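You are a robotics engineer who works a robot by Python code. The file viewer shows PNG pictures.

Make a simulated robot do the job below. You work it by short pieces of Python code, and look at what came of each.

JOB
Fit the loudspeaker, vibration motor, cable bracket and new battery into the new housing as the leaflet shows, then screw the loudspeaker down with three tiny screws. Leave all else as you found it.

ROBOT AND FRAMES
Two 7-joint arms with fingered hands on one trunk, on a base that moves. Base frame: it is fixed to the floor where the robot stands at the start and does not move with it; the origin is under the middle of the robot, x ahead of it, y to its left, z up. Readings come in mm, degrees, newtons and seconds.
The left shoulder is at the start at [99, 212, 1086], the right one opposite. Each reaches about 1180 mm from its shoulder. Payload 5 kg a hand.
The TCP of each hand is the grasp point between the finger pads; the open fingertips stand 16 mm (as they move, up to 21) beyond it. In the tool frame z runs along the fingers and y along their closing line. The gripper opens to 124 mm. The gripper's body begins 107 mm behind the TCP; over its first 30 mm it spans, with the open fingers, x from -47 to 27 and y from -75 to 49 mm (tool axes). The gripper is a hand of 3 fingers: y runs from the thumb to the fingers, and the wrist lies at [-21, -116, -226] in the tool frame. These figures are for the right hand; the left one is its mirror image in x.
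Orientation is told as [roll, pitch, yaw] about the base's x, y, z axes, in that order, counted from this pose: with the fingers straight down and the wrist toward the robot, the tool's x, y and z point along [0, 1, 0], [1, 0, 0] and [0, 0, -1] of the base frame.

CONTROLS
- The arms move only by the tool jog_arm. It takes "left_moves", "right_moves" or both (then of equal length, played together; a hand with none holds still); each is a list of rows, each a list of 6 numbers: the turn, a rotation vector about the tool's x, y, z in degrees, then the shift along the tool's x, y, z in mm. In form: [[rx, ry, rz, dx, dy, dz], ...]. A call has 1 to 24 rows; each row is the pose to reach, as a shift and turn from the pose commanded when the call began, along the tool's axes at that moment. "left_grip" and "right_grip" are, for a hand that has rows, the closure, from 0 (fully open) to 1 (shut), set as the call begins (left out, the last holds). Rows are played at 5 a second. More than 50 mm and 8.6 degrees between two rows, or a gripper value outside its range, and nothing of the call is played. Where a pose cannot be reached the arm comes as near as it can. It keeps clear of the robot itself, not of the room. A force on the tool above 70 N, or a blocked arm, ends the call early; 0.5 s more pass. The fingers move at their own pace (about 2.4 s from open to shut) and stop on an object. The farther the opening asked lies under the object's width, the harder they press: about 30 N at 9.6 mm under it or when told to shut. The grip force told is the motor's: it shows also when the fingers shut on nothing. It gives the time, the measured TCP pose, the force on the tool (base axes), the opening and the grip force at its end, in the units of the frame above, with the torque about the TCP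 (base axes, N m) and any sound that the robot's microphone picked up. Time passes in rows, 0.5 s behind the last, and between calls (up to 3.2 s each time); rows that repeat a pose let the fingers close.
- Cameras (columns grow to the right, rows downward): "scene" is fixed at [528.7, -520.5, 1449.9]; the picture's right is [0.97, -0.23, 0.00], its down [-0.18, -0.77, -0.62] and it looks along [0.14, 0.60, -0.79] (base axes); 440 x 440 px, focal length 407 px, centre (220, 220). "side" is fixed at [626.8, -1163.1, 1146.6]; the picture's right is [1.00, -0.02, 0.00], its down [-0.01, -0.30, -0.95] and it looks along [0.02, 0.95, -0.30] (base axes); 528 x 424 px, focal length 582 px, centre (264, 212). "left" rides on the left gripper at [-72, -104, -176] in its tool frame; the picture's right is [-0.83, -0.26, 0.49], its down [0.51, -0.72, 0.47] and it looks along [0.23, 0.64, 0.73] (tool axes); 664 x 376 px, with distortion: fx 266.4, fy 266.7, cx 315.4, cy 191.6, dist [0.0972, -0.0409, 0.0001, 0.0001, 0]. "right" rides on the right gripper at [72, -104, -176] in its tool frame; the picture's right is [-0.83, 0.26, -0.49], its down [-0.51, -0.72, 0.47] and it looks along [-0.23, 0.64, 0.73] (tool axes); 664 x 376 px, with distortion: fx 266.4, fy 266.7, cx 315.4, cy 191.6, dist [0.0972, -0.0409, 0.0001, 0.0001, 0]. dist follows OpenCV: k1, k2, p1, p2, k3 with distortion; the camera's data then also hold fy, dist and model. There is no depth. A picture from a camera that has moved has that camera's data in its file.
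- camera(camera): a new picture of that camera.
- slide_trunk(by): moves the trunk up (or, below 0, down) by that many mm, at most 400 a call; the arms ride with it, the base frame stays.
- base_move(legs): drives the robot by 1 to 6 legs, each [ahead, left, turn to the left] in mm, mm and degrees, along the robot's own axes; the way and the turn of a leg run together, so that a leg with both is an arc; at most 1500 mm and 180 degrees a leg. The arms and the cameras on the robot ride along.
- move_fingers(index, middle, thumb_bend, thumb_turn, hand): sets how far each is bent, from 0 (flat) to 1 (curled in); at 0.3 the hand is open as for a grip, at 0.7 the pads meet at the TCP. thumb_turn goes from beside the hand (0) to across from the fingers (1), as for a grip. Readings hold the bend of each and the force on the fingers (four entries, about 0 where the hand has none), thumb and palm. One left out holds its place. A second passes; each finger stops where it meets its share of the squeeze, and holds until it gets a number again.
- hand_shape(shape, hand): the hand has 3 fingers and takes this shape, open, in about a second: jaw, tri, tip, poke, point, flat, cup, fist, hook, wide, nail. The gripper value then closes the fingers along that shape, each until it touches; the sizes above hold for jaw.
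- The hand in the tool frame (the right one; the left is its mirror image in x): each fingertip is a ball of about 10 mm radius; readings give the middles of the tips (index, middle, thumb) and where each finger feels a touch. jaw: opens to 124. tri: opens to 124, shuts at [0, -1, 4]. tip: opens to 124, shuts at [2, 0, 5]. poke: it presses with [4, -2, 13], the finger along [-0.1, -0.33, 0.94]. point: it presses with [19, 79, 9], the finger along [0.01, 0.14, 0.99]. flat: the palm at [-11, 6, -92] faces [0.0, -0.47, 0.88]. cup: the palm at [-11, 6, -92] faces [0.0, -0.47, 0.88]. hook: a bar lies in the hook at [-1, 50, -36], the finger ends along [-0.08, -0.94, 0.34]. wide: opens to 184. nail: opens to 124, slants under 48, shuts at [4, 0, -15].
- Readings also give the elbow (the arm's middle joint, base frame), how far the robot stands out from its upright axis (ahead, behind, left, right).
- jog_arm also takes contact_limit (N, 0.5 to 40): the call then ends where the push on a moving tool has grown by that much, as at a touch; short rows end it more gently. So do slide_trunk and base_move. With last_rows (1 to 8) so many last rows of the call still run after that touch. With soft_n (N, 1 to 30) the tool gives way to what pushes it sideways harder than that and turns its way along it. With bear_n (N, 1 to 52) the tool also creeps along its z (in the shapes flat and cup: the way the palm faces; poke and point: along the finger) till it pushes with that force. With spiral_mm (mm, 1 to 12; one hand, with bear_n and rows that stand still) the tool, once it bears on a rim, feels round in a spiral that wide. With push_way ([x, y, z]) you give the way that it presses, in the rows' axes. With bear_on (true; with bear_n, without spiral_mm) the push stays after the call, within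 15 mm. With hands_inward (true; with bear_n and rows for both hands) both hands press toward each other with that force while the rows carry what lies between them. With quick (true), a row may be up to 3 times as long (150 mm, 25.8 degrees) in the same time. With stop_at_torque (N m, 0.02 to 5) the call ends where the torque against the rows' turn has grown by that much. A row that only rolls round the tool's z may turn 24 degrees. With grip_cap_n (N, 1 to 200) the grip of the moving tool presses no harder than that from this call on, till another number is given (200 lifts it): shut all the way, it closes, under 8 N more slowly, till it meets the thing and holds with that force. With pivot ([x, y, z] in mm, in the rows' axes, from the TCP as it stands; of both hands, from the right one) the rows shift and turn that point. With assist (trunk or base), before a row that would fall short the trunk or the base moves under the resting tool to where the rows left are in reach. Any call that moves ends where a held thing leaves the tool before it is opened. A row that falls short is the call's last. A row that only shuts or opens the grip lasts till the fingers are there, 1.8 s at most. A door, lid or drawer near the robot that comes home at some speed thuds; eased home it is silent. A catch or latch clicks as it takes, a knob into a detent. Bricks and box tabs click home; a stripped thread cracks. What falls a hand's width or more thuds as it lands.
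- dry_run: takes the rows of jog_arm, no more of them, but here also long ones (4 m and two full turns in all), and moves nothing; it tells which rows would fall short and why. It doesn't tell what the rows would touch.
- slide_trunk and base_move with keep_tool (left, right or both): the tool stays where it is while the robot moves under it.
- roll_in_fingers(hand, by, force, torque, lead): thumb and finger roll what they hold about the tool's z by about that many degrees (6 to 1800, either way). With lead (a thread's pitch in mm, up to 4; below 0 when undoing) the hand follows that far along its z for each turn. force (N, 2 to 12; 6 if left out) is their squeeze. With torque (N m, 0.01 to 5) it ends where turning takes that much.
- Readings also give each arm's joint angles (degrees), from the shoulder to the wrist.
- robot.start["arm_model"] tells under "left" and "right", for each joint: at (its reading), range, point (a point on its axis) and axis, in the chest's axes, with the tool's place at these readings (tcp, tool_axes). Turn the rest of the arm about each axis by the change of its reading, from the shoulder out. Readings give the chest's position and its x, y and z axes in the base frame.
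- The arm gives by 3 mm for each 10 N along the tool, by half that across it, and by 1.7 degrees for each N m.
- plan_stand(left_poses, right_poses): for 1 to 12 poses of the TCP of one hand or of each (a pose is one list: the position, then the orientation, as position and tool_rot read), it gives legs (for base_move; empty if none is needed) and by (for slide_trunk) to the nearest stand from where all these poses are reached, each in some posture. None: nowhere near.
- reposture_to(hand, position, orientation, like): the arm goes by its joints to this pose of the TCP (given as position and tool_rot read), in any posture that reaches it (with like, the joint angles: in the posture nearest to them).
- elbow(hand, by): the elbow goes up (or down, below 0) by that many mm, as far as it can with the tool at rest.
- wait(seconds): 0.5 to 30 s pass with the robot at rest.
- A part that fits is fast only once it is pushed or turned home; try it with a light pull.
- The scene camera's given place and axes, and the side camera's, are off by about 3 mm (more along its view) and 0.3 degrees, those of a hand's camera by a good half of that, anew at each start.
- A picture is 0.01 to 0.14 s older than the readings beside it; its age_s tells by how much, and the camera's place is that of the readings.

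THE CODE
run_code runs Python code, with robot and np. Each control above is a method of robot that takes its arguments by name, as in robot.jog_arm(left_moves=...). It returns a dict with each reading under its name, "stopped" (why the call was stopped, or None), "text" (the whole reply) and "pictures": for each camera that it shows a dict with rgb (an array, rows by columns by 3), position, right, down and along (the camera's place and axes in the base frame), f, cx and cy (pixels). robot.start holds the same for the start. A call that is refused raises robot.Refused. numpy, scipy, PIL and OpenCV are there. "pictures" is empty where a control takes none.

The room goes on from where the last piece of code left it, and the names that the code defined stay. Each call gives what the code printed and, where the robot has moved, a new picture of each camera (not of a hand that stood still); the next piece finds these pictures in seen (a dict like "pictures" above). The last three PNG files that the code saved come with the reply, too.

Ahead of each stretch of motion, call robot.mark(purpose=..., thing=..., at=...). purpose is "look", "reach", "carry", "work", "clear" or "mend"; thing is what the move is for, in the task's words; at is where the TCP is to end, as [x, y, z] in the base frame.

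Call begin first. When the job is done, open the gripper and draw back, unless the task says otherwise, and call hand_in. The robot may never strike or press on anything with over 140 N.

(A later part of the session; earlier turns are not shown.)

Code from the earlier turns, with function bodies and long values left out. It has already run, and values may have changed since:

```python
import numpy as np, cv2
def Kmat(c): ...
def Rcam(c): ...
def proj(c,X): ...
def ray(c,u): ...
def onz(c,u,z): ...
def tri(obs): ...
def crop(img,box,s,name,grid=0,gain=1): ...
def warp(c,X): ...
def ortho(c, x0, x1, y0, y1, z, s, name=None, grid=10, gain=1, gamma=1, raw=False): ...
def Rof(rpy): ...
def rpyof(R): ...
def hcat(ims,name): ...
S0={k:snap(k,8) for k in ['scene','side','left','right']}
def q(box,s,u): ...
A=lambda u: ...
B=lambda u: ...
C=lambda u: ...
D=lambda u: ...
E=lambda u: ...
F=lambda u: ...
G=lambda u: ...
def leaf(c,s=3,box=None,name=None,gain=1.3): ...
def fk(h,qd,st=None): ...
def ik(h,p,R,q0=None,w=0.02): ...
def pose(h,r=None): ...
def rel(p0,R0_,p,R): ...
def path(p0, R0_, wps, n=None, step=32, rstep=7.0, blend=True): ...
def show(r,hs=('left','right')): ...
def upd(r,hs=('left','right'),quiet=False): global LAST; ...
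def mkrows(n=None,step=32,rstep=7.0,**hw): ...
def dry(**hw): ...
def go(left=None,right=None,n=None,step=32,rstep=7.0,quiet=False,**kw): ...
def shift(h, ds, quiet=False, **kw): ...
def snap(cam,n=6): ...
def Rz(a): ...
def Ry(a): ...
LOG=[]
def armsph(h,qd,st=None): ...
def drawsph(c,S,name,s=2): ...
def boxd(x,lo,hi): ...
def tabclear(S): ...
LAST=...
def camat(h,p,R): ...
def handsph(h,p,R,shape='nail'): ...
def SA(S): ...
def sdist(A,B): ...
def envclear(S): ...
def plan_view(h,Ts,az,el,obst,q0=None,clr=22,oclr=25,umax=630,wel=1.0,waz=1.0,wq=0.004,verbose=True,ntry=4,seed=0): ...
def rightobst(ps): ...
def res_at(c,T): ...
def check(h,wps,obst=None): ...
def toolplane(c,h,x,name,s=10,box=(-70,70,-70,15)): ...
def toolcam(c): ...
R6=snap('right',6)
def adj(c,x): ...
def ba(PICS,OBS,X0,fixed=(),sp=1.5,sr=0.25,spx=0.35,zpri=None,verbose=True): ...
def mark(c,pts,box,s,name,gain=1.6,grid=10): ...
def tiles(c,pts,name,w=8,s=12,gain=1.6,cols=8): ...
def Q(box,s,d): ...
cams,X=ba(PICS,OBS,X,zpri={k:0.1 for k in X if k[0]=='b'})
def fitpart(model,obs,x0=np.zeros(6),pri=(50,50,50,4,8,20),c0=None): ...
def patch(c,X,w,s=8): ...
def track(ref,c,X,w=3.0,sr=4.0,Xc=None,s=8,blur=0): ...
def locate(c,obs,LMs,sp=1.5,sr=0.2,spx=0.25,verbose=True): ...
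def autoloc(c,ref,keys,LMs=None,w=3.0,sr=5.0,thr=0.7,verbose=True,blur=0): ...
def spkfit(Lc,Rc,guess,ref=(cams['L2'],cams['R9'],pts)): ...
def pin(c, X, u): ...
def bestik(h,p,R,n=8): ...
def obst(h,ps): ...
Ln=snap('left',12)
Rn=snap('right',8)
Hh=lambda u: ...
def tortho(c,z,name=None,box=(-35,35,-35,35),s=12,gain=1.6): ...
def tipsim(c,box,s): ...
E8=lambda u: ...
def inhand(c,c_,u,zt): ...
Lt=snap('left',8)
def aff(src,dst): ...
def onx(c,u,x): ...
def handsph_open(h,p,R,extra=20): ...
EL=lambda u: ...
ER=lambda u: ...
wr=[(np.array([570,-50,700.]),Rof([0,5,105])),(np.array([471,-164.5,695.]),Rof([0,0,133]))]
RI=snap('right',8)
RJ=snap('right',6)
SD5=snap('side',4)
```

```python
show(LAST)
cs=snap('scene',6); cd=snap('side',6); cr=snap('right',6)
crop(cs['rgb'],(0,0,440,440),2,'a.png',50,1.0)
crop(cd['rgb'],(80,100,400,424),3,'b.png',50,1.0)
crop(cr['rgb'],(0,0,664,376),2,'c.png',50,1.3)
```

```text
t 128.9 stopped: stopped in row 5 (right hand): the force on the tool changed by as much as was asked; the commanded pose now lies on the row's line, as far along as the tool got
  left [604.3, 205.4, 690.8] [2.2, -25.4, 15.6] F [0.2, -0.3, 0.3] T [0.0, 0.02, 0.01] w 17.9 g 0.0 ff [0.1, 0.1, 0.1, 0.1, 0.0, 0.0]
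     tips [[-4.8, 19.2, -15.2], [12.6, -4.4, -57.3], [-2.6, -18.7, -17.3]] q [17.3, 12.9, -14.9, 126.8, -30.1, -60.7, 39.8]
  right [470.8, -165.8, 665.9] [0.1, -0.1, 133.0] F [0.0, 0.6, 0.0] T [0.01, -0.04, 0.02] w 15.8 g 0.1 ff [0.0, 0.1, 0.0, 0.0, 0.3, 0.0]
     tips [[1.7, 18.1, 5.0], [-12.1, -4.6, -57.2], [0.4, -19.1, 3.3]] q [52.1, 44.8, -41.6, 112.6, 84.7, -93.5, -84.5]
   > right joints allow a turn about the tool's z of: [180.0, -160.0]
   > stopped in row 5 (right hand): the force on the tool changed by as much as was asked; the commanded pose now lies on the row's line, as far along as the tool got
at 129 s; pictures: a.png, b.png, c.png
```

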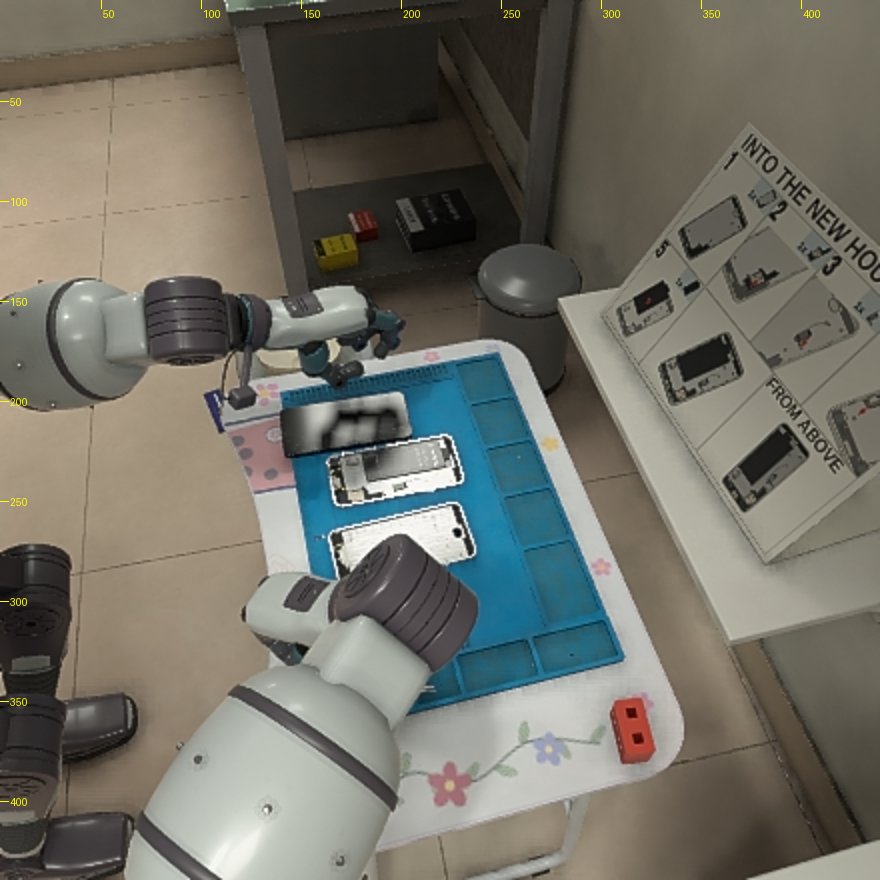

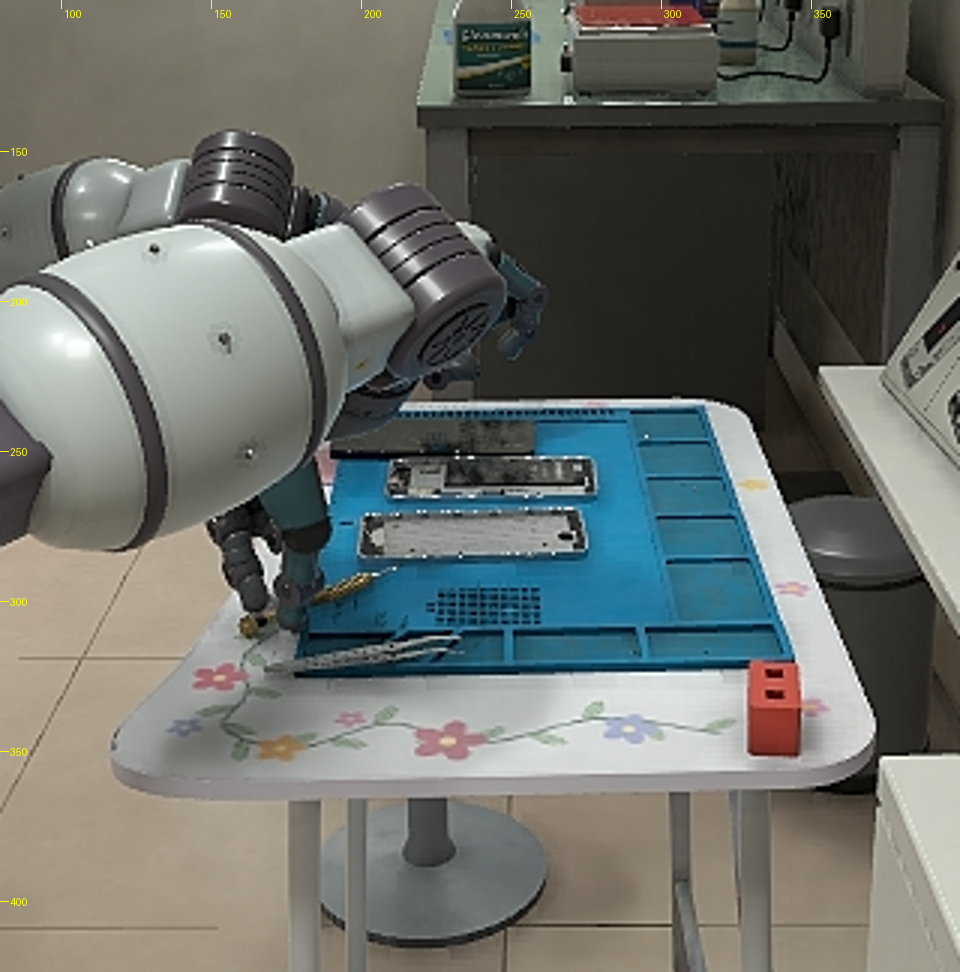

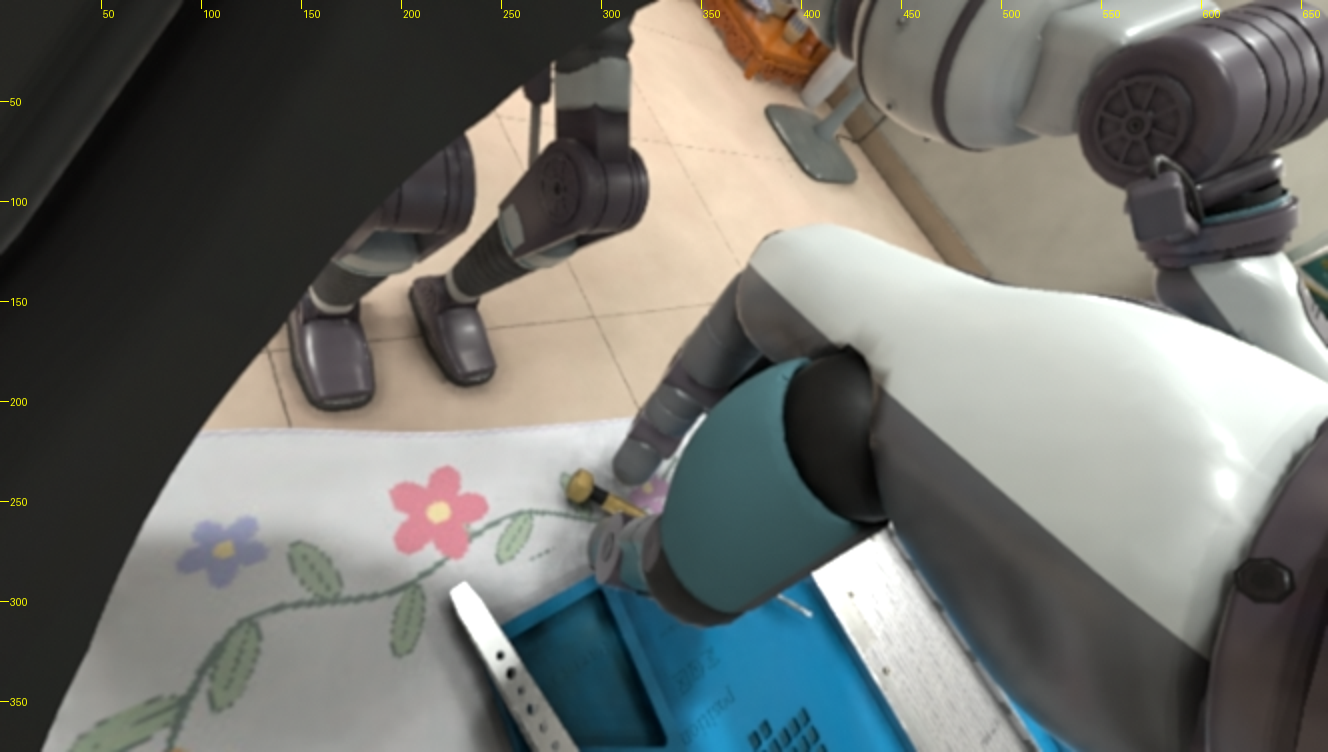

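```python
SC={'a':(726,162,649.5),'b':(727,209.5,649.5),'c':(765.5,204,649.5)}
print(Ln['position'],[proj(Ln,np.array(v,float)) for v in SC.values()])
crop(Ln['rgb'],(0,0,664,376),2,'a.png',50,1.2)
tiles(Ln,SC,'b.png',w=16,s=12,gain=1.3)
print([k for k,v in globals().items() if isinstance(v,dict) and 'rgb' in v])
print(list(cams))
```

```text
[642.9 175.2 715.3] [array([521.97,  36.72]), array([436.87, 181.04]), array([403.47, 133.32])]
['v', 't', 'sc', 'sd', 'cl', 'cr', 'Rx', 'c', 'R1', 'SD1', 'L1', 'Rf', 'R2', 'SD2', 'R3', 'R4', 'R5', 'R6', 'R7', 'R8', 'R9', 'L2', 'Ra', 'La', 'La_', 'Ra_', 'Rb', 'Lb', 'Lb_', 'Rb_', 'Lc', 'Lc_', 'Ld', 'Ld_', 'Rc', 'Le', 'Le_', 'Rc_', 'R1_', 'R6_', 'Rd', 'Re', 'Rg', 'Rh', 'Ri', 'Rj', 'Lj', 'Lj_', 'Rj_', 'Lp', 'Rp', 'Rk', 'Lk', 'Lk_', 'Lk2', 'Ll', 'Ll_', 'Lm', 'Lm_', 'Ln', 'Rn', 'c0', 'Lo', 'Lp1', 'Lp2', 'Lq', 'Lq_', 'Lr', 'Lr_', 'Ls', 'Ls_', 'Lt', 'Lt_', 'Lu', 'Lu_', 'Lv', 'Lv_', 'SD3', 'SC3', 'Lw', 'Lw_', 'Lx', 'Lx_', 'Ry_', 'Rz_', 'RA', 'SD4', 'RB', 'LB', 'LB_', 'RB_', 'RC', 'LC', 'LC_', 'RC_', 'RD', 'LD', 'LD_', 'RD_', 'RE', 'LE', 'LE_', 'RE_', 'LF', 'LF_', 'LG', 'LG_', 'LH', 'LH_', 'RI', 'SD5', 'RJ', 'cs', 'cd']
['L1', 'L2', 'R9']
at 129 s; pictures: a.png, b.png
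```

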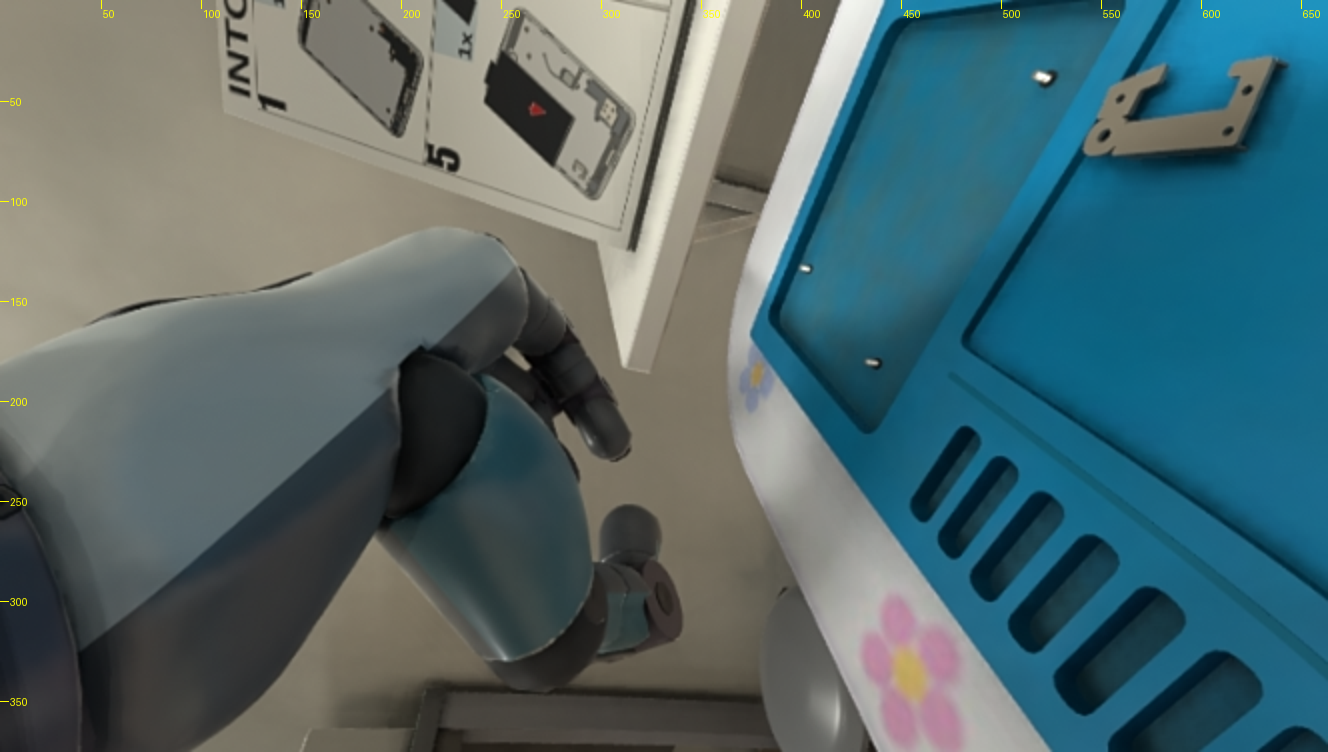

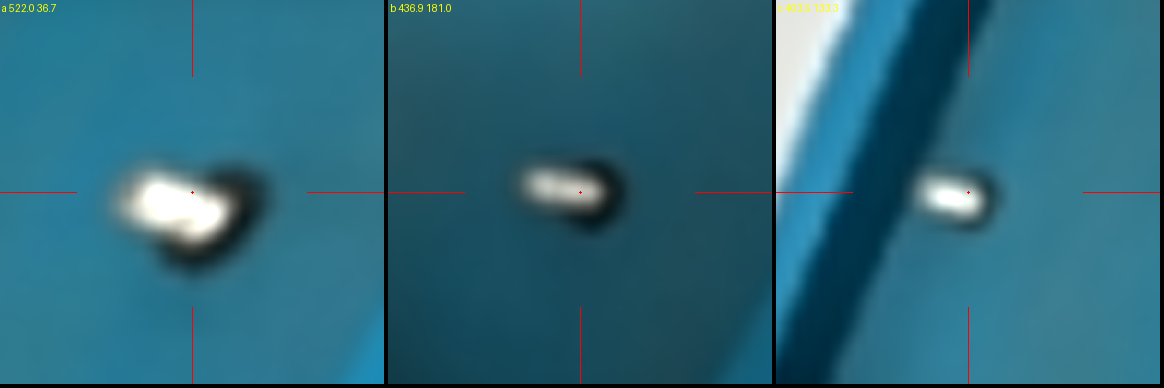

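```python
ims=[]
for c in (RI,RJ,cr):
    print(c['position'],c['st']['right_position'],c['st']['right_tool_rot'])
    ims.append(ortho(c,435,515,-215,-125,651,5,None,10,1.2))
hcat(ims,'a.png')
p,R=pose('right')
for t in LAST['right_fingertips']: print(p+R@np.array(t))
print(LAST['text'])
```

```text
[ 489.7 -290.1  870. ] [471.7, -163.0, 694.4] [0.0, -0.1, 133.1]
[ 489.2 -294.2  842.7] [470.8, -165.8, 665.9] [0.1, -0.1, 133.0]
[ 489.2 -294.2  842.7] [470.8, -165.8, 665.9] [0.1, -0.1, 133.0]
[ 457.2  -153.72  660.93]
[ 482.93 -160.92  723.07]
[ 483.53 -180.04  662.57]
t: 128.9
left_position: [604.3, 205.4, 690.8]
left_tool_rot: [2.2, -25.4, 15.6]
left_wrist_force: [0.2, -0.3, 0.3]
left_ft_torque: [0.0, 0.02, 0.01]
left_width: 17.9
left_grasp_force: 0.0
left_shape: nail
left_bend: [0.73, 0.93, 0.5, 1.0]
left_finger forces: [0.1, 0.1, 0.1, 0.1, 0.0, 0.0]
left_fingertips: [[-4.8, 19.2, -15.2], [12.6, -4.4, -57.3], [-2.6, -18.7, -17.3]]
left_joint angles: [17.3, 12.9, -14.9, 126.8, -30.1, -60.7, 39.8]
left_elbow: [5.3, 309.1, 727.2]
right_position: [470.8, -165.8, 665.9]
right_tool_rot: [0.1, -0.1, 133.0]
right_wrist_force: [0.0, 0.6, 0.0]
right_ft_torque: [0.01, -0.04, 0.02]
right_width: 15.8
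right_grasp_force: 0.1
right_shape: tip
right_bend: [0.64, 0.93, 0.65, 1.0]
right_finger forces: [0.0, 0.1, 0.0, 0.0, 0.3, 0.0]
right_fingertips: [[1.7, 18.1, 5.0], [-12.1, -4.6, -57.2], [0.4, -19.1, 3.3]]
right_joint angles: [52.1, 44.8, -41.6, 112.6, 84.7, -93.5, -84.5]
right_elbow: [235.9, -532.6, 869.4]
right joints allow a turn about the tool's z of: [180.0, -160.0]
trunk travel left (down, up): [-385.0, 178.0]
robot x, y, heading: [3.0, -4.3, -0.1]
stands out: [657.0, 276.0, 385.0, 628.0]
chest position: [62.4, 0.2, 1200.6]
chest axes: [[0.8605, 0.0, -0.5095], [0.0, 1.0, 0.0], [0.5095, 0.0, 0.8605]]
stopped in row 5 (right hand): the force on the tool changed by as much as was asked; the commanded pose now lies on the row's line, as far along as the tool got
at 129 s; pictures: a.png
```

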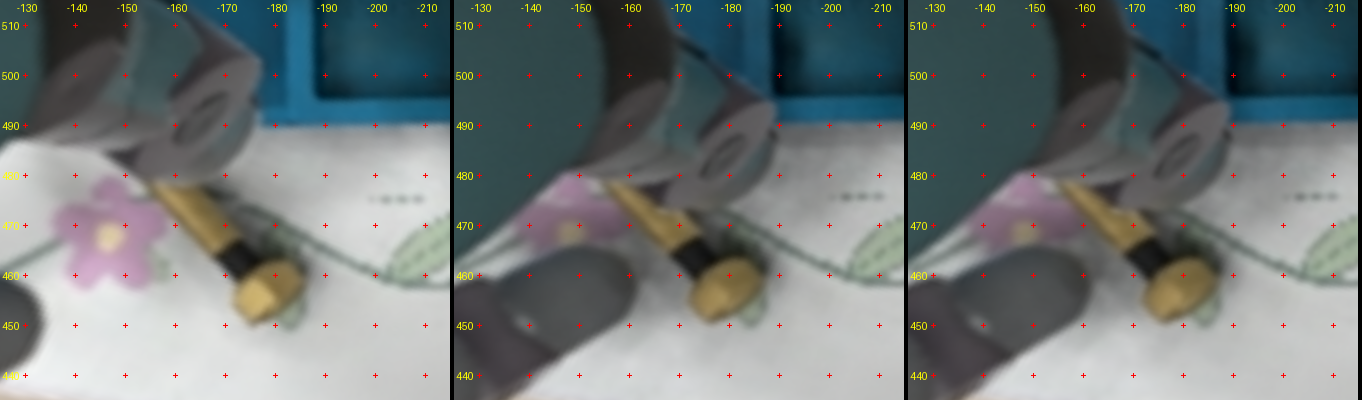

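```python
cd=snap('side',16)
p,R=pose('right')
pts={'i':p+R@np.array(LAST['right_fingertips'][0]),'t':p+R@np.array(LAST['right_fingertips'][2]),'cap':(454,-180,653.3),'m':(490,-184,651),'tip':(545,-95.5,653.3)}
a=mark(cd,pts,(140,255,230,330),12,'a.png',gain=1.5)
print([ (i,[k for k in l if 'touch' in k]) for i,l in enumerate(LOG) if any('touch' in k for k in l)][-6:])
for l in LOG[-4:]: print(l['t'],l['right_position'],l['right_wrist_force'],l['right_finger forces'],l['right_fingertips'],l['stopped'])
```

```text
[(70, ['right_touch']), (71, ['right_touch']), (72, ['right_touch']), (73, ['right_touch']), (74, ['right_touch']), (75, ['right_touch'])]
124.2 [605.8, 5.3, 684.6] [-0.4, -0.6, -0.1] [0.0, 0.0, 0.1, 0.0, 0.0, 0.0] [[0.3, 68.2, 3.8], [-13.0, -4.0, -56.5], [2.1, -68.4, 2.8]] None
126.5 [471.7, -163.0, 694.4] [0.1, -0.1, 1.0] [0.0, 0.0, 0.0, 0.0, 0.0, 0.0] [[2.1, 21.5, 5.3], [-12.3, -5.1, -57.1], [-0.6, -26.3, 4.2]] None
127.5 [471.4, -166.1, 670.7] [-0.3, 0.6, -1.2] [0.0, 0.0, 0.0, 0.0, 0.0, 0.0] [[1.6, 15.7, 5.6], [-12.3, -5.1, -57.1], [0.1, -20.9, 3.0]] None
128.9 [470.8, -165.8, 665.9] [0.0, 0.6, 0.0] [0.0, 0.1, 0.0, 0.0, 0.3, 0.0] [[1.7, 18.1, 5.0], [-12.1, -4.6, -57.2], [0.4, -19.1, 3.3]] stopped in row 5 (right hand): the force on the tool changed by as much as was asked; the commanded pose now lies on the row's line, as far along as the tool got
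at 129 s; pictures: a.png
```

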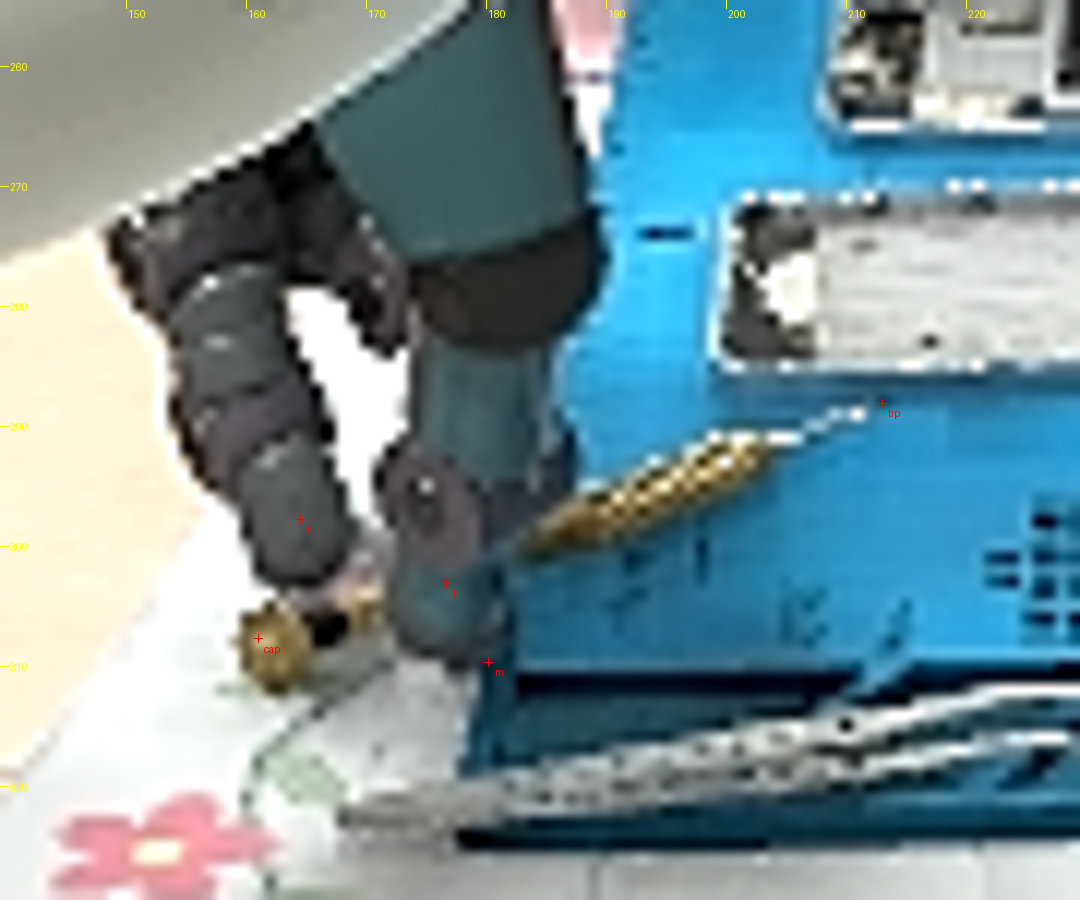

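```python
robot.mark(purpose='reach',thing='screwdriver',at=[468.5,-164.5,661.5])
r=upd(robot.jog_arm(right_moves=[[0,0,0,0.5,2.6,0],[0,0,0,0.8,2.8,1.5],[0,0,0,0.8,2.8,3],[0,0,0,0.8,2.8,4.2]],contact_limit=2.5),('right',))
cr=snap('right',6); crop(cr['rgb'],(250,200,400,320),7,'a.png',10,1.4)
```

```text
t 130.5 stopped: stopped in row 4 (right hand): the force on the tool changed by as much as was asked; the commanded pose now lies on the row's line, as far along as the tool got
  right [467.3, -163.7, 663.1] [0.1, -0.1, 133.0] F [-0.9, 0.0, 1.1] T [-0.04, 0.03, -0.03] w 15.8 g 0.0 ff [0.4, 0.1, 0.1, 0.0, 0.1, 0.1]
     tips [[1.7, 18.1, 5.0], [-12.1, -4.6, -57.2], [-0.5, -18.7, 2.6]] q [51.7, 44.7, -41.8, 112.8, 84.4, -93.2, -84.4]
   > right_touch: [[6.1, 20.0, 17.7], -, -]
   > right joints allow a turn about the tool's z of: [180.0, -160.0]
   > stopped in row 4 (right hand): the force on the tool changed by as much as was asked; the commanded pose now lies on the row's line, as far along as the tool got
at 130 s; pictures: scene, right, side, a.png
```

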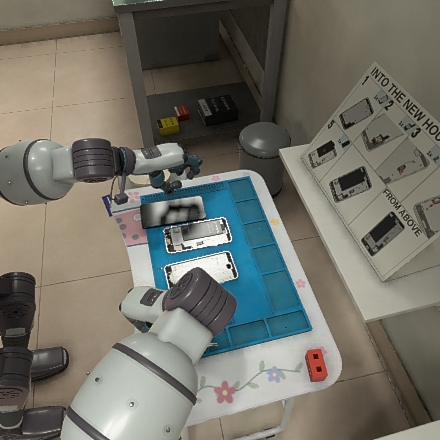

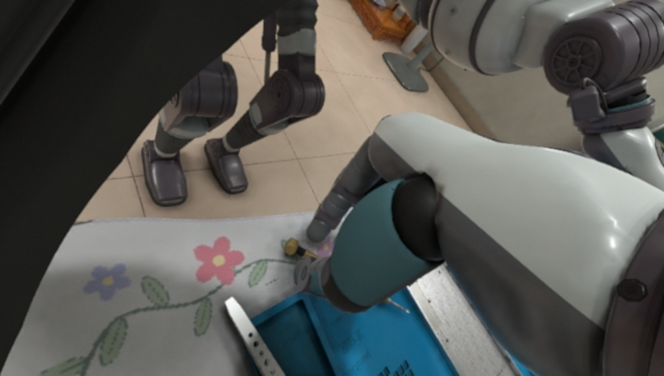

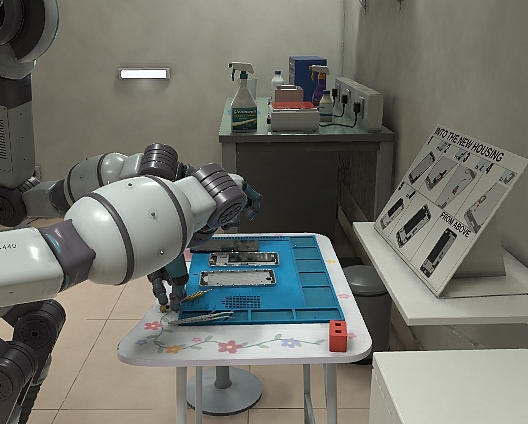

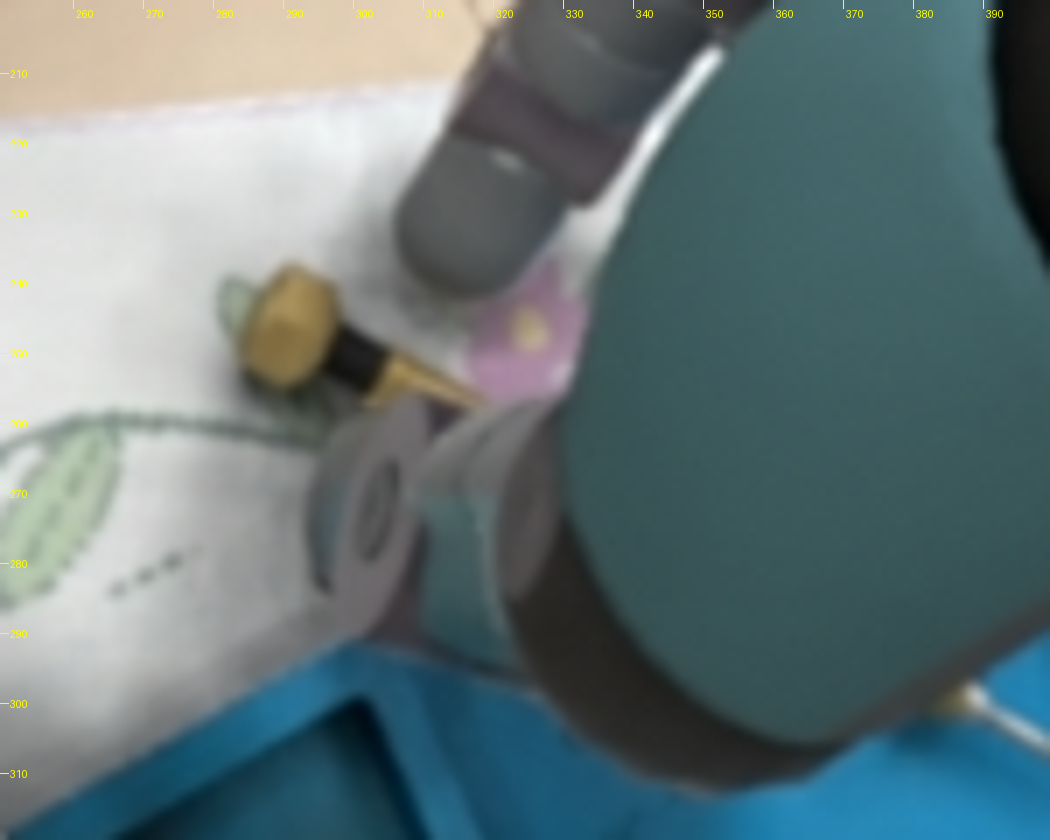

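```python
robot.mark(purpose='reach',thing='screwdriver',at=[467.3,-163.7,662.5])
r=upd(robot.jog_arm(right_moves=[[0,0,0,0,0,0]]*3,right_grip=1.0,grip_cap_n=5,bear_n=2),('right',))
cr=snap('right',6); crop(cr['rgb'],(250,200,430,320),6,'a.png',10,1.4)
```

```text
t 132.1 stopped: None
  right [468.1, -164.5, 665.2] [0.0, -0.1, 133.0] F [-1.3, 0.7, 5.6] T [0.02, 0.02, 0.0] w 0.2 g 4.9 ff [7.3, 0.0, 0.0, 0.0, 5.9, 0.1]
     tips [[4.7, 7.4, 5.7], [-11.9, -4.4, -66.3], [-0.6, -10.8, 4.0]] q [51.8, 44.7, -41.7, 112.9, 84.5, -93.2, -84.3]
   > left_mean force: [-0.27, -0.22, -0.07]
   > right_mean force: [0.16, -0.43, 3.73]
   > right_touch: [[3.1, 1.3, 9.2], -, [0.7, -3.7, 9.2]]
   > right joints allow a turn about the tool's z of: [180.0, -160.0]
at 132 s; pictures: scene, right, side, a.png
```

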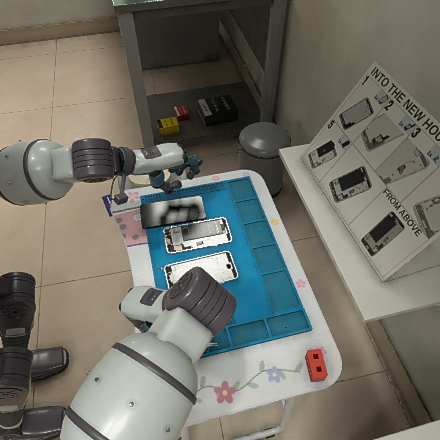

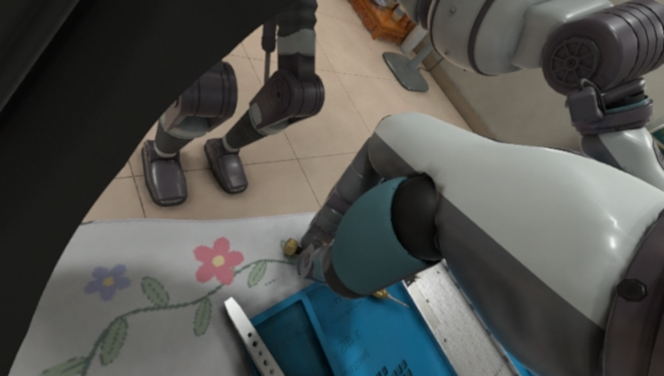

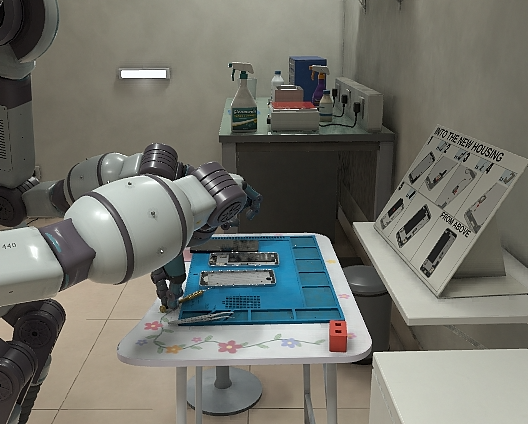

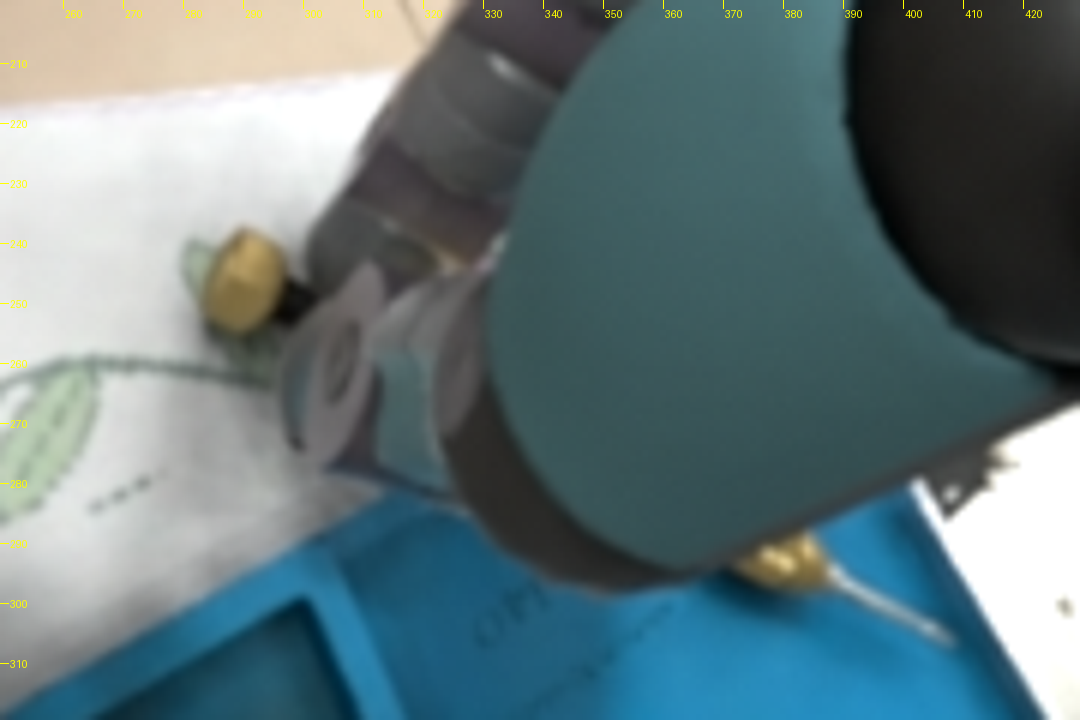

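```python
robot.mark(purpose='mend',thing='screwdriver',at=[468,-164.5,662])
r=upd(robot.jog_arm(right_moves=[[-2,0,0,0,0,0],[-4,0,0,0,0,0.5],[-4,0,0,0,0,1],[-4,0,0,0,0,1.5]],right_grip=0.91,grip_cap_n=4,pivot=[0,-1.2,11.9],bear_n=5),('right',))
```

```text
t 133.5 stopped: None
  right [468.4, -164.9, 663.2] [0.2, -4.3, 133.0] F [-0.8, 1.8, 2.9] T [-0.04, -0.05, -0.01] w 18.2 g 0.0 ff [0.0, 0.1, 0.0, 0.0, 4.5, 0.0]
     tips [[2.3, 16.7, 5.9], [-12.8, -5.3, -60.0], [-0.1, -18.5, 2.1]] q [51.5, 44.4, -40.8, 110.4, 88.3, -93.7, -86.5]
   > right_touch: [-, -, [-2.3, -23.0, 13.2]]
   > right joints allow a turn about the tool's z of: [200.0, -150.0]
at 134 s; pictures: scene, right, side
```

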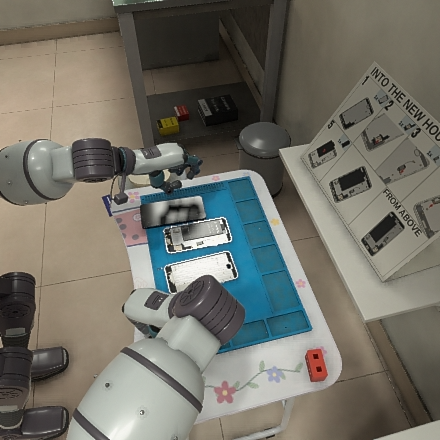

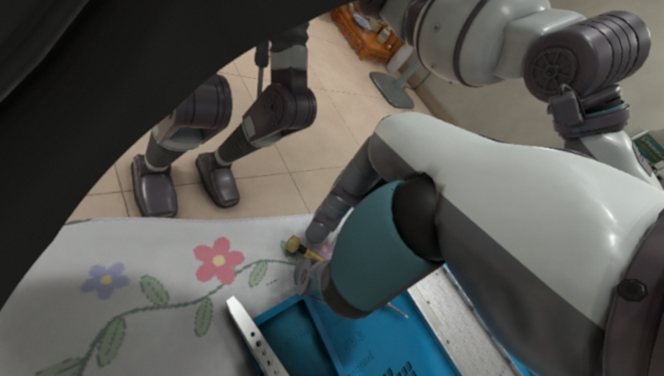

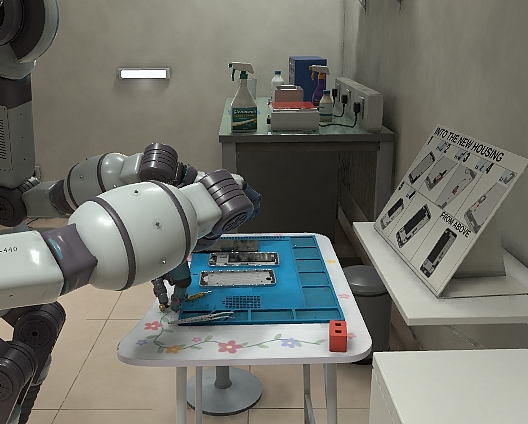

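```python
r=upd(robot.jog_arm(right_moves=[[0,0,0,0.3,1.5,0],[0,0,0,0.5,2.5,0],[0,0,0,0.5,2.5,0],[0,0,0,0.5,2.5,0]],bear_n=5),('right',))
p,R=pose('right')
for t in LAST['right_fingertips']: print(p+R@np.array(t))
def touches(h):
    p,R=pose(h); return [None if (t is None or isinstance(t,str)) else (p+R@np.array(t)).round(1) for t in LAST.get(h+'_touch',[])]
print(LAST.get('right_touch'))
```

```text
t 134.9 stopped: None
  right [465.5, -163.2, 665.4] [0.0, -4.2, 133.0] F [0.3, 1.5, 5.9] T [-0.07, -0.09, 0.02] w 12.8 g 0.1 ff [0.0, 0.0, 0.0, 0.0, 6.2, 0.0]
     tips [[2.0, 16.1, 6.5], [-13.9, -4.5, -57.4], [-0.8, -19.9, 3.9]] q [51.5, 44.4, -40.8, 110.8, 88.2, -93.6, -86.2]
   > left_mean force: [-0.06, 0.27, 0.08]
   > right_mean force: [-0.22, 1.66, 5.99]
   > right_touch: [-, -, [3.9, -24.7, 16.5]]
   > right joints allow a turn about the tool's z of: [200.0, -150.0]
[ 452.76 -152.47  660.1 ]
[ 481.59 -160.08  722.32]
[ 479.43 -176.96  660.05]
[None, None, [3.9, -24.7, 16.5]]
at 135 s; pictures: scene, right, side
```

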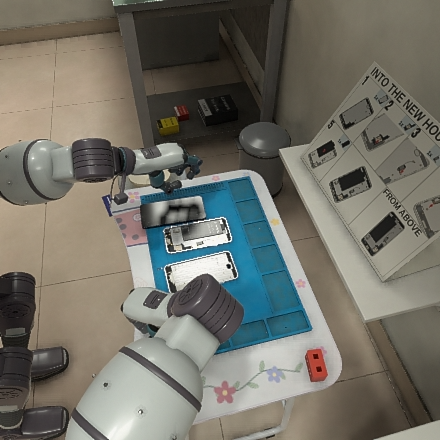

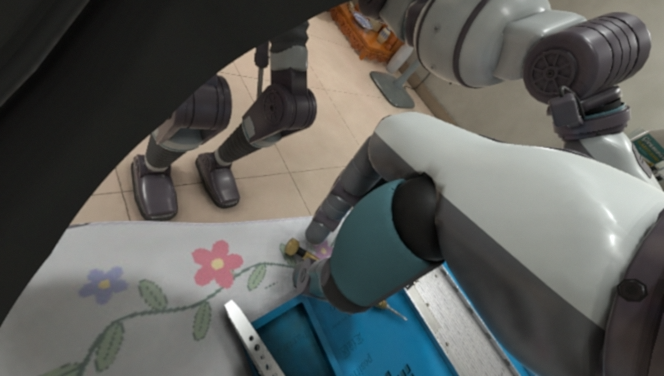

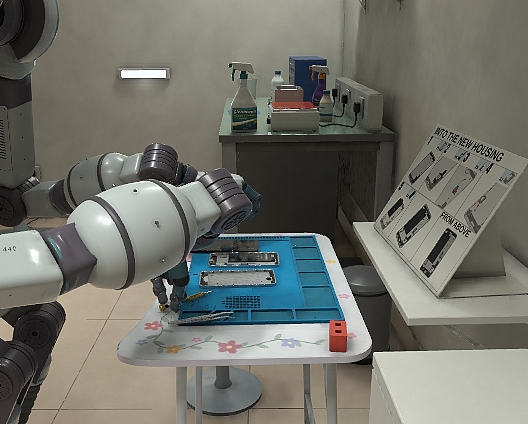

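```python
cr=snap('right',12)
a=crop(cr['rgb'],(270,220,340,275),12,None,10,1.5)
b=tortho(cr,11.5,None,(-25,45,-35,35),10,1.5)
hcat([a,b],'a.png')
```

```text
at 135 s; pictures: a.png
```

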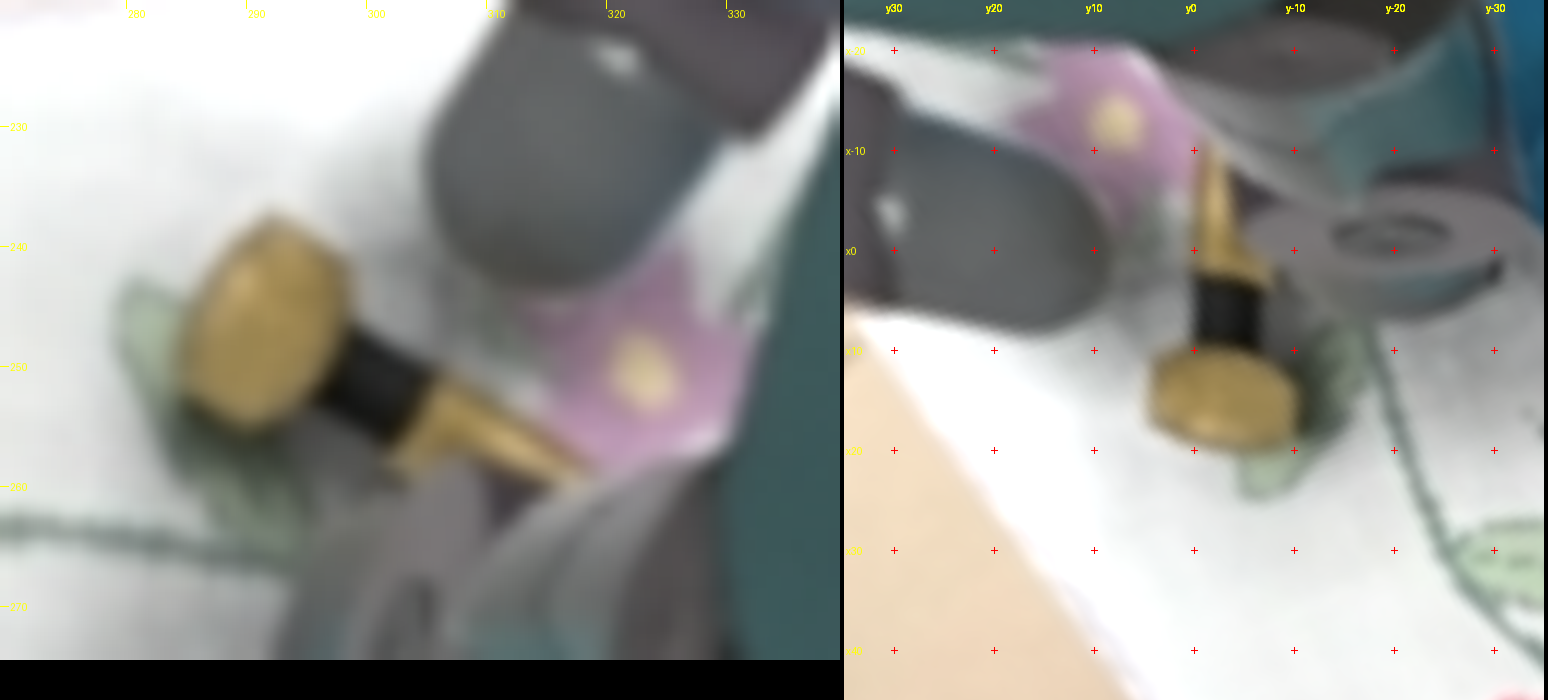

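```python
a=ortho(cr,435,560,-200,-80,653,6,'a.png',10,1.2)
```

```text
at 135 s; pictures: a.png
```

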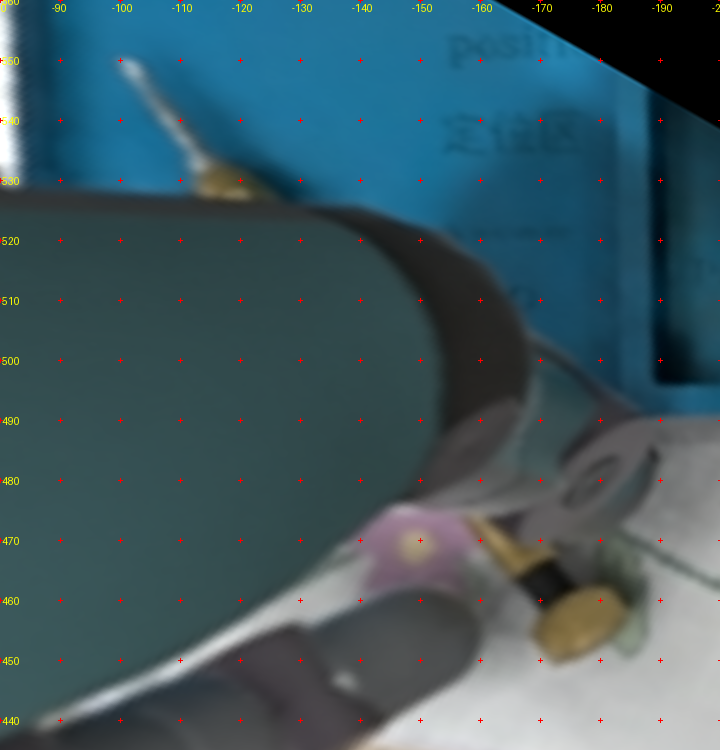

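```python
def check2(left=None,right=None,n=None,step=32,rstep=7.0,start=None,verbose=True):
    hw={h:w for h,w in (('left',left),('right',right)) if w}
    st=start or {h:(pose(h),np.array(LAST[h+'_joint angles'])) for h in ('left','right')}
    ps={h:path(*st[h][0],w,n,step,rstep) for h,w in hw.items()}; N=max(len(p) for p in ps.values())
    ps={h:path(*st[h][0],w,N,step,rstep) for h,w in hw.items()}
    qs={h:st[h][1] for h in st}; P={h:st[h][0] for h in st}; out=[]
    for k in range(N):
        S={}; e=0; ev=999
        for h in st:
            if h in ps: P[h]=ps[h][k]; qs[h],ee=ik(h,*P[h],qs[h]); e=max(e,ee)
            S[h]=armsph(h,qs[h])+handsph(h,*P[h])
            if h in ps: ev=min(ev,envclear(S[h]).min())
        out.append((round(e),round(ev),round(sdist(S['left'],S['right']).min())))
    if verbose: print(N,'ikerr,env,mutual',out,{h:qs[h].round().tolist() for h in qs})
    return {h:(P[h],qs[h]) for h in st}
pr,Rr=pose('right'); pl,Rl=pose('left')
RW=[(pr+[0,0,40],Rof((0,0,130))),((500,-205,790),Rof((0,0,100))),((570,-230,880),Rof((0,0,55)))]
LW=[(pl+[-5,-10,45],Rof((2,-18,10))),((560,80,760),Rof((0,-5,-15))),((520,-100,735),Rof((0,0,-45))),((513,-130,680),Rof((0,0,-51)))]
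s1=check2(LW,RW)
def Rax(z,y):
    z=np.array(z,float); z/=np.linalg.norm(z); y=np.array(y,float); y-=z*(y@z); y/=np.linalg.norm(y); return np.array([np.cross(y,z),y,z]).T
for az in (-90,-70,-50):
    a=np.radians(az); RH=Rax((np.cos(a),np.sin(a),0),(-np.sin(a),np.cos(a),0)); print(az,RH[:,0],rpyof(RH))
    s2=check2([((513,-130,700),Rof((0,0,-51))),((560,-110,780),RH)],None,start=s1)
    for yw in (20,50):
        s3=check2(None,[((560,-115,880),Rof((0,0,yw))),((560,-100,830),Rof((0,0,yw)))],start=s2)
```

```text
15 ikerr,env,mutual [(0, 34, 175), (0, 54, 176), (0, 71, 172), (0, 86, 167), (0, 97, 164), (0, 102, 161), (0, 102, 154), (0, 99, 135), (0, 95, 101), (0, 91, 73), (0, 87, 51), (0, 82, 43), (0, 69, 47), (0, 49, 68), (0, 27, 96)] {'left': [41.0, 11.0, -43.0, 119.0, 17.0, -81.0, -1.0], 'right': [51.0, 56.0, -17.0, 128.0, 74.0, -77.0, -10.0]}
-90 [ 0.  0. -1.] [-90.   0.   0.]
17 ikerr,env,mutual [(0, 44, 82), (0, 52, 78), (0, 56, 78), (0, 60, 81), (0, 65, 82), (0, 68, 86), (0, 72, 92), (0, 74, 99), (0, 68, 108), (0, 64, 114), (0, 60, 118), (0, 58, 123), (0, 56, 125), (0, 51, 126), (0, 48, 127), (0, 46, 129), (0, 46, 128)] {'left': [17.0, -7.0, -7.0, 112.0, 74.0, -50.0, 13.0], 'right': [51.0, 56.0, -17.0, 128.0, 74.0, -77.0, -10.0]}
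8 ikerr,env,mutual [(0, 227, 119), (0, 227, 111), (0, 227, 104), (0, 227, 97), (0, 226, 91), (0, 208, 80), (0, 200, 61), (0, 177, 38)] {'left': [17.0, -7.0, -7.0, 112.0, 74.0, -50.0, 13.0], 'right': [52.0, 37.0, -34.0, 137.0, 29.0, -93.0, 35.0]}
6 ikerr,env,mutual [(0, 227, 113), (0, 227, 101), (0, 227, 94), (0, 221, 82), (0, 202, 63), (0, 177, 40)] {'left': [17.0, -7.0, -7.0, 112.0, 74.0, -50.0, 13.0], 'right': [54.0, 42.0, -32.0, 132.0, 52.0, -81.0, 6.0]}
-70 [ 0.  0. -1.] [-90.   0.  20.]
19 ikerr,env,mutual [(0, 43, 82), (0, 51, 78), (0, 55, 80), (0, 58, 81), (0, 61, 83), (0, 64, 86), (0, 66, 91), (0, 68, 98), (0, 71, 106), (0, 73, 113), (0, 76, 118), (0, 80, 123), (0, 83, 128), (0, 87, 130), (0, 80, 132), (0, 72, 134), (0, 64, 133), (0, 58, 133), (0, 54, 132)] {'left': [9.0, -8.0, -14.0, 117.0, 62.0, -26.0, 17.0], 'right': [51.0, 56.0, -17.0, 128.0, 74.0, -77.0, -10.0]}
8 ikerr,env,mutual [(0, 227, 123), (0, 227, 115), (0, 227, 108), (0, 227, 100), (0, 226, 92), (0, 208, 81), (0, 200, 62), (0, 177, 38)] {'left': [9.0, -8.0, -14.0, 117.0, 62.0, -26.0, 17.0], 'right': [52.0, 37.0, -34.0, 137.0, 29.0, -93.0, 35.0]}
6 ikerr,env,mutual [(0, 227, 117), (0, 227, 104), (0, 227, 95), (0, 221, 83), (0, 202, 63), (0, 177, 38)] {'left': [9.0, -8.0, -14.0, 117.0, 62.0, -26.0, 17.0], 'right': [54.0, 42.0, -32.0, 132.0, 52.0, -81.0, 6.0]}
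-50 [ 0.  0. -1.] [-90.   0.  40.]
20 ikerr,env,mutual [(0, 43, 83), (0, 51, 79), (0, 54, 81), (0, 56, 82), (0, 59, 84), (0, 60, 87), (0, 61, 93), (0, 63, 100), (0, 65, 108), (0, 67, 115), (0, 70, 120), (0, 73, 125), (0, 77, 131), (0, 80, 133), (0, 85, 136), (0, 80, 137), (0, 76, 137), (0, 72, 136), (0, 69, 133), (0, 67, 129)] {'left': [2.0, -16.0, -19.0, 117.0, 40.0, -5.0, 27.0], 'right': [51.0, 56.0, -17.0, 128.0, 74.0, -77.0, -10.0]}
8 ikerr,env,mutual [(0, 227, 122), (0, 227, 115), (0, 227, 106), (0, 227, 98), (0, 226, 91), (0, 208, 80), (0, 200, 61), (0, 177, 39)] {'left': [2.0, -16.0, -19.0, 117.0, 40.0, -5.0, 27.0], 'right': [52.0, 37.0, -34.0, 137.0, 29.0, -93.0, 35.0]}
6 ikerr,env,mutual [(0, 227, 117), (0, 227, 104), (0, 227, 95), (0, 221, 83), (0, 202, 63), (0, 177, 38)] {'left': [2.0, -16.0, -19.0, 117.0, 40.0, -5.0, 27.0], 'right': [54.0, 42.0, -32.0, 132.0, 52.0, -81.0, 6.0]}
at 135 s; pictures: none, as the robot has not moved
```

```python
robot.mark(purpose='reach',thing='screwdriver',at=[513,-130,680])
RW=[(pr+[0,0,45],Rof((0,0,130))),((505,-220,795),Rof((0,0,100))),((575,-250,880),Rof((0,0,55)))]
LW=[(pl+[-5,-10,45],Rof((2,-18,10))),((565,100,760),Rof((0,-5,-15))),((522,-90,735),Rof((0,0,-45))),((513,-130,680),Rof((0,0,-51)))]
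s1=check2(LW,RW)
r=go(left=LW,right=RW,left_grip=0.83)
Lsd=snap('left',8); Rsd=snap('right',8)
a=ortho(Lsd,435,570,-200,-70,653,5,None,10,1.2); b=ortho(Rsd,435,570,-200,-70,653,5,None,10,1.2)
hcat([a,b],'a.png')
```

```text
16 ikerr,env,mutual [(0, 33, 175), (0, 54, 178), (0, 70, 178), (0, 85, 178), (0, 95, 181), (0, 101, 184), (0, 103, 182), (0, 100, 175), (0, 97, 145), (0, 93, 115), (0, 89, 89), (0, 86, 70), (0, 80, 63), (0, 66, 69), (0, 47, 84), (0, 27, 106)] {'left': [41.0, 11.0, -43.0, 119.0, 18.0, -81.0, -0.0], 'right': [50.0, 58.0, -16.0, 127.0, 76.0, -75.0, -12.0]}
t 138.6 stopped: None
  left [514.8, -129.7, 682.6] [0.1, 0.4, -50.8] F [-0.2, 0.5, 0.0] T [0.01, 0.0, 0.0] w 20.7 g 0.0 ff [0.0, 0.1, 0.0, 0.1, 0.0, 0.1]
     tips [[-4.8, 21.4, -14.8], [12.6, -4.4, -57.3], [-3.3, -21.2, -16.7]] q [43.4, 13.2, -45.9, 119.1, 18.5, -80.6, 3.1]
  right [575.9, -250.3, 876.6] [0.2, 0.2, 54.9] F [-0.9, -0.3, 0.7] T [-0.03, -0.08, 0.01] w 11.0 g 0.1 ff [0.0, 0.1, 0.0, 0.0, 0.1, 0.1]
     tips [[2.0, 16.1, 6.5], [-13.9, -4.5, -57.4], [-0.1, -17.0, 4.0]] q [50.1, 58.8, -17.3, 126.7, 76.0, -74.8, -11.8]
   > left joints allow a turn about the tool's z of: [140.0, -120.0]
   > right joints allow a turn about the tool's z of: [150.0, -180.0]
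at 139 s; pictures: scene, right, left, side, a.png
```

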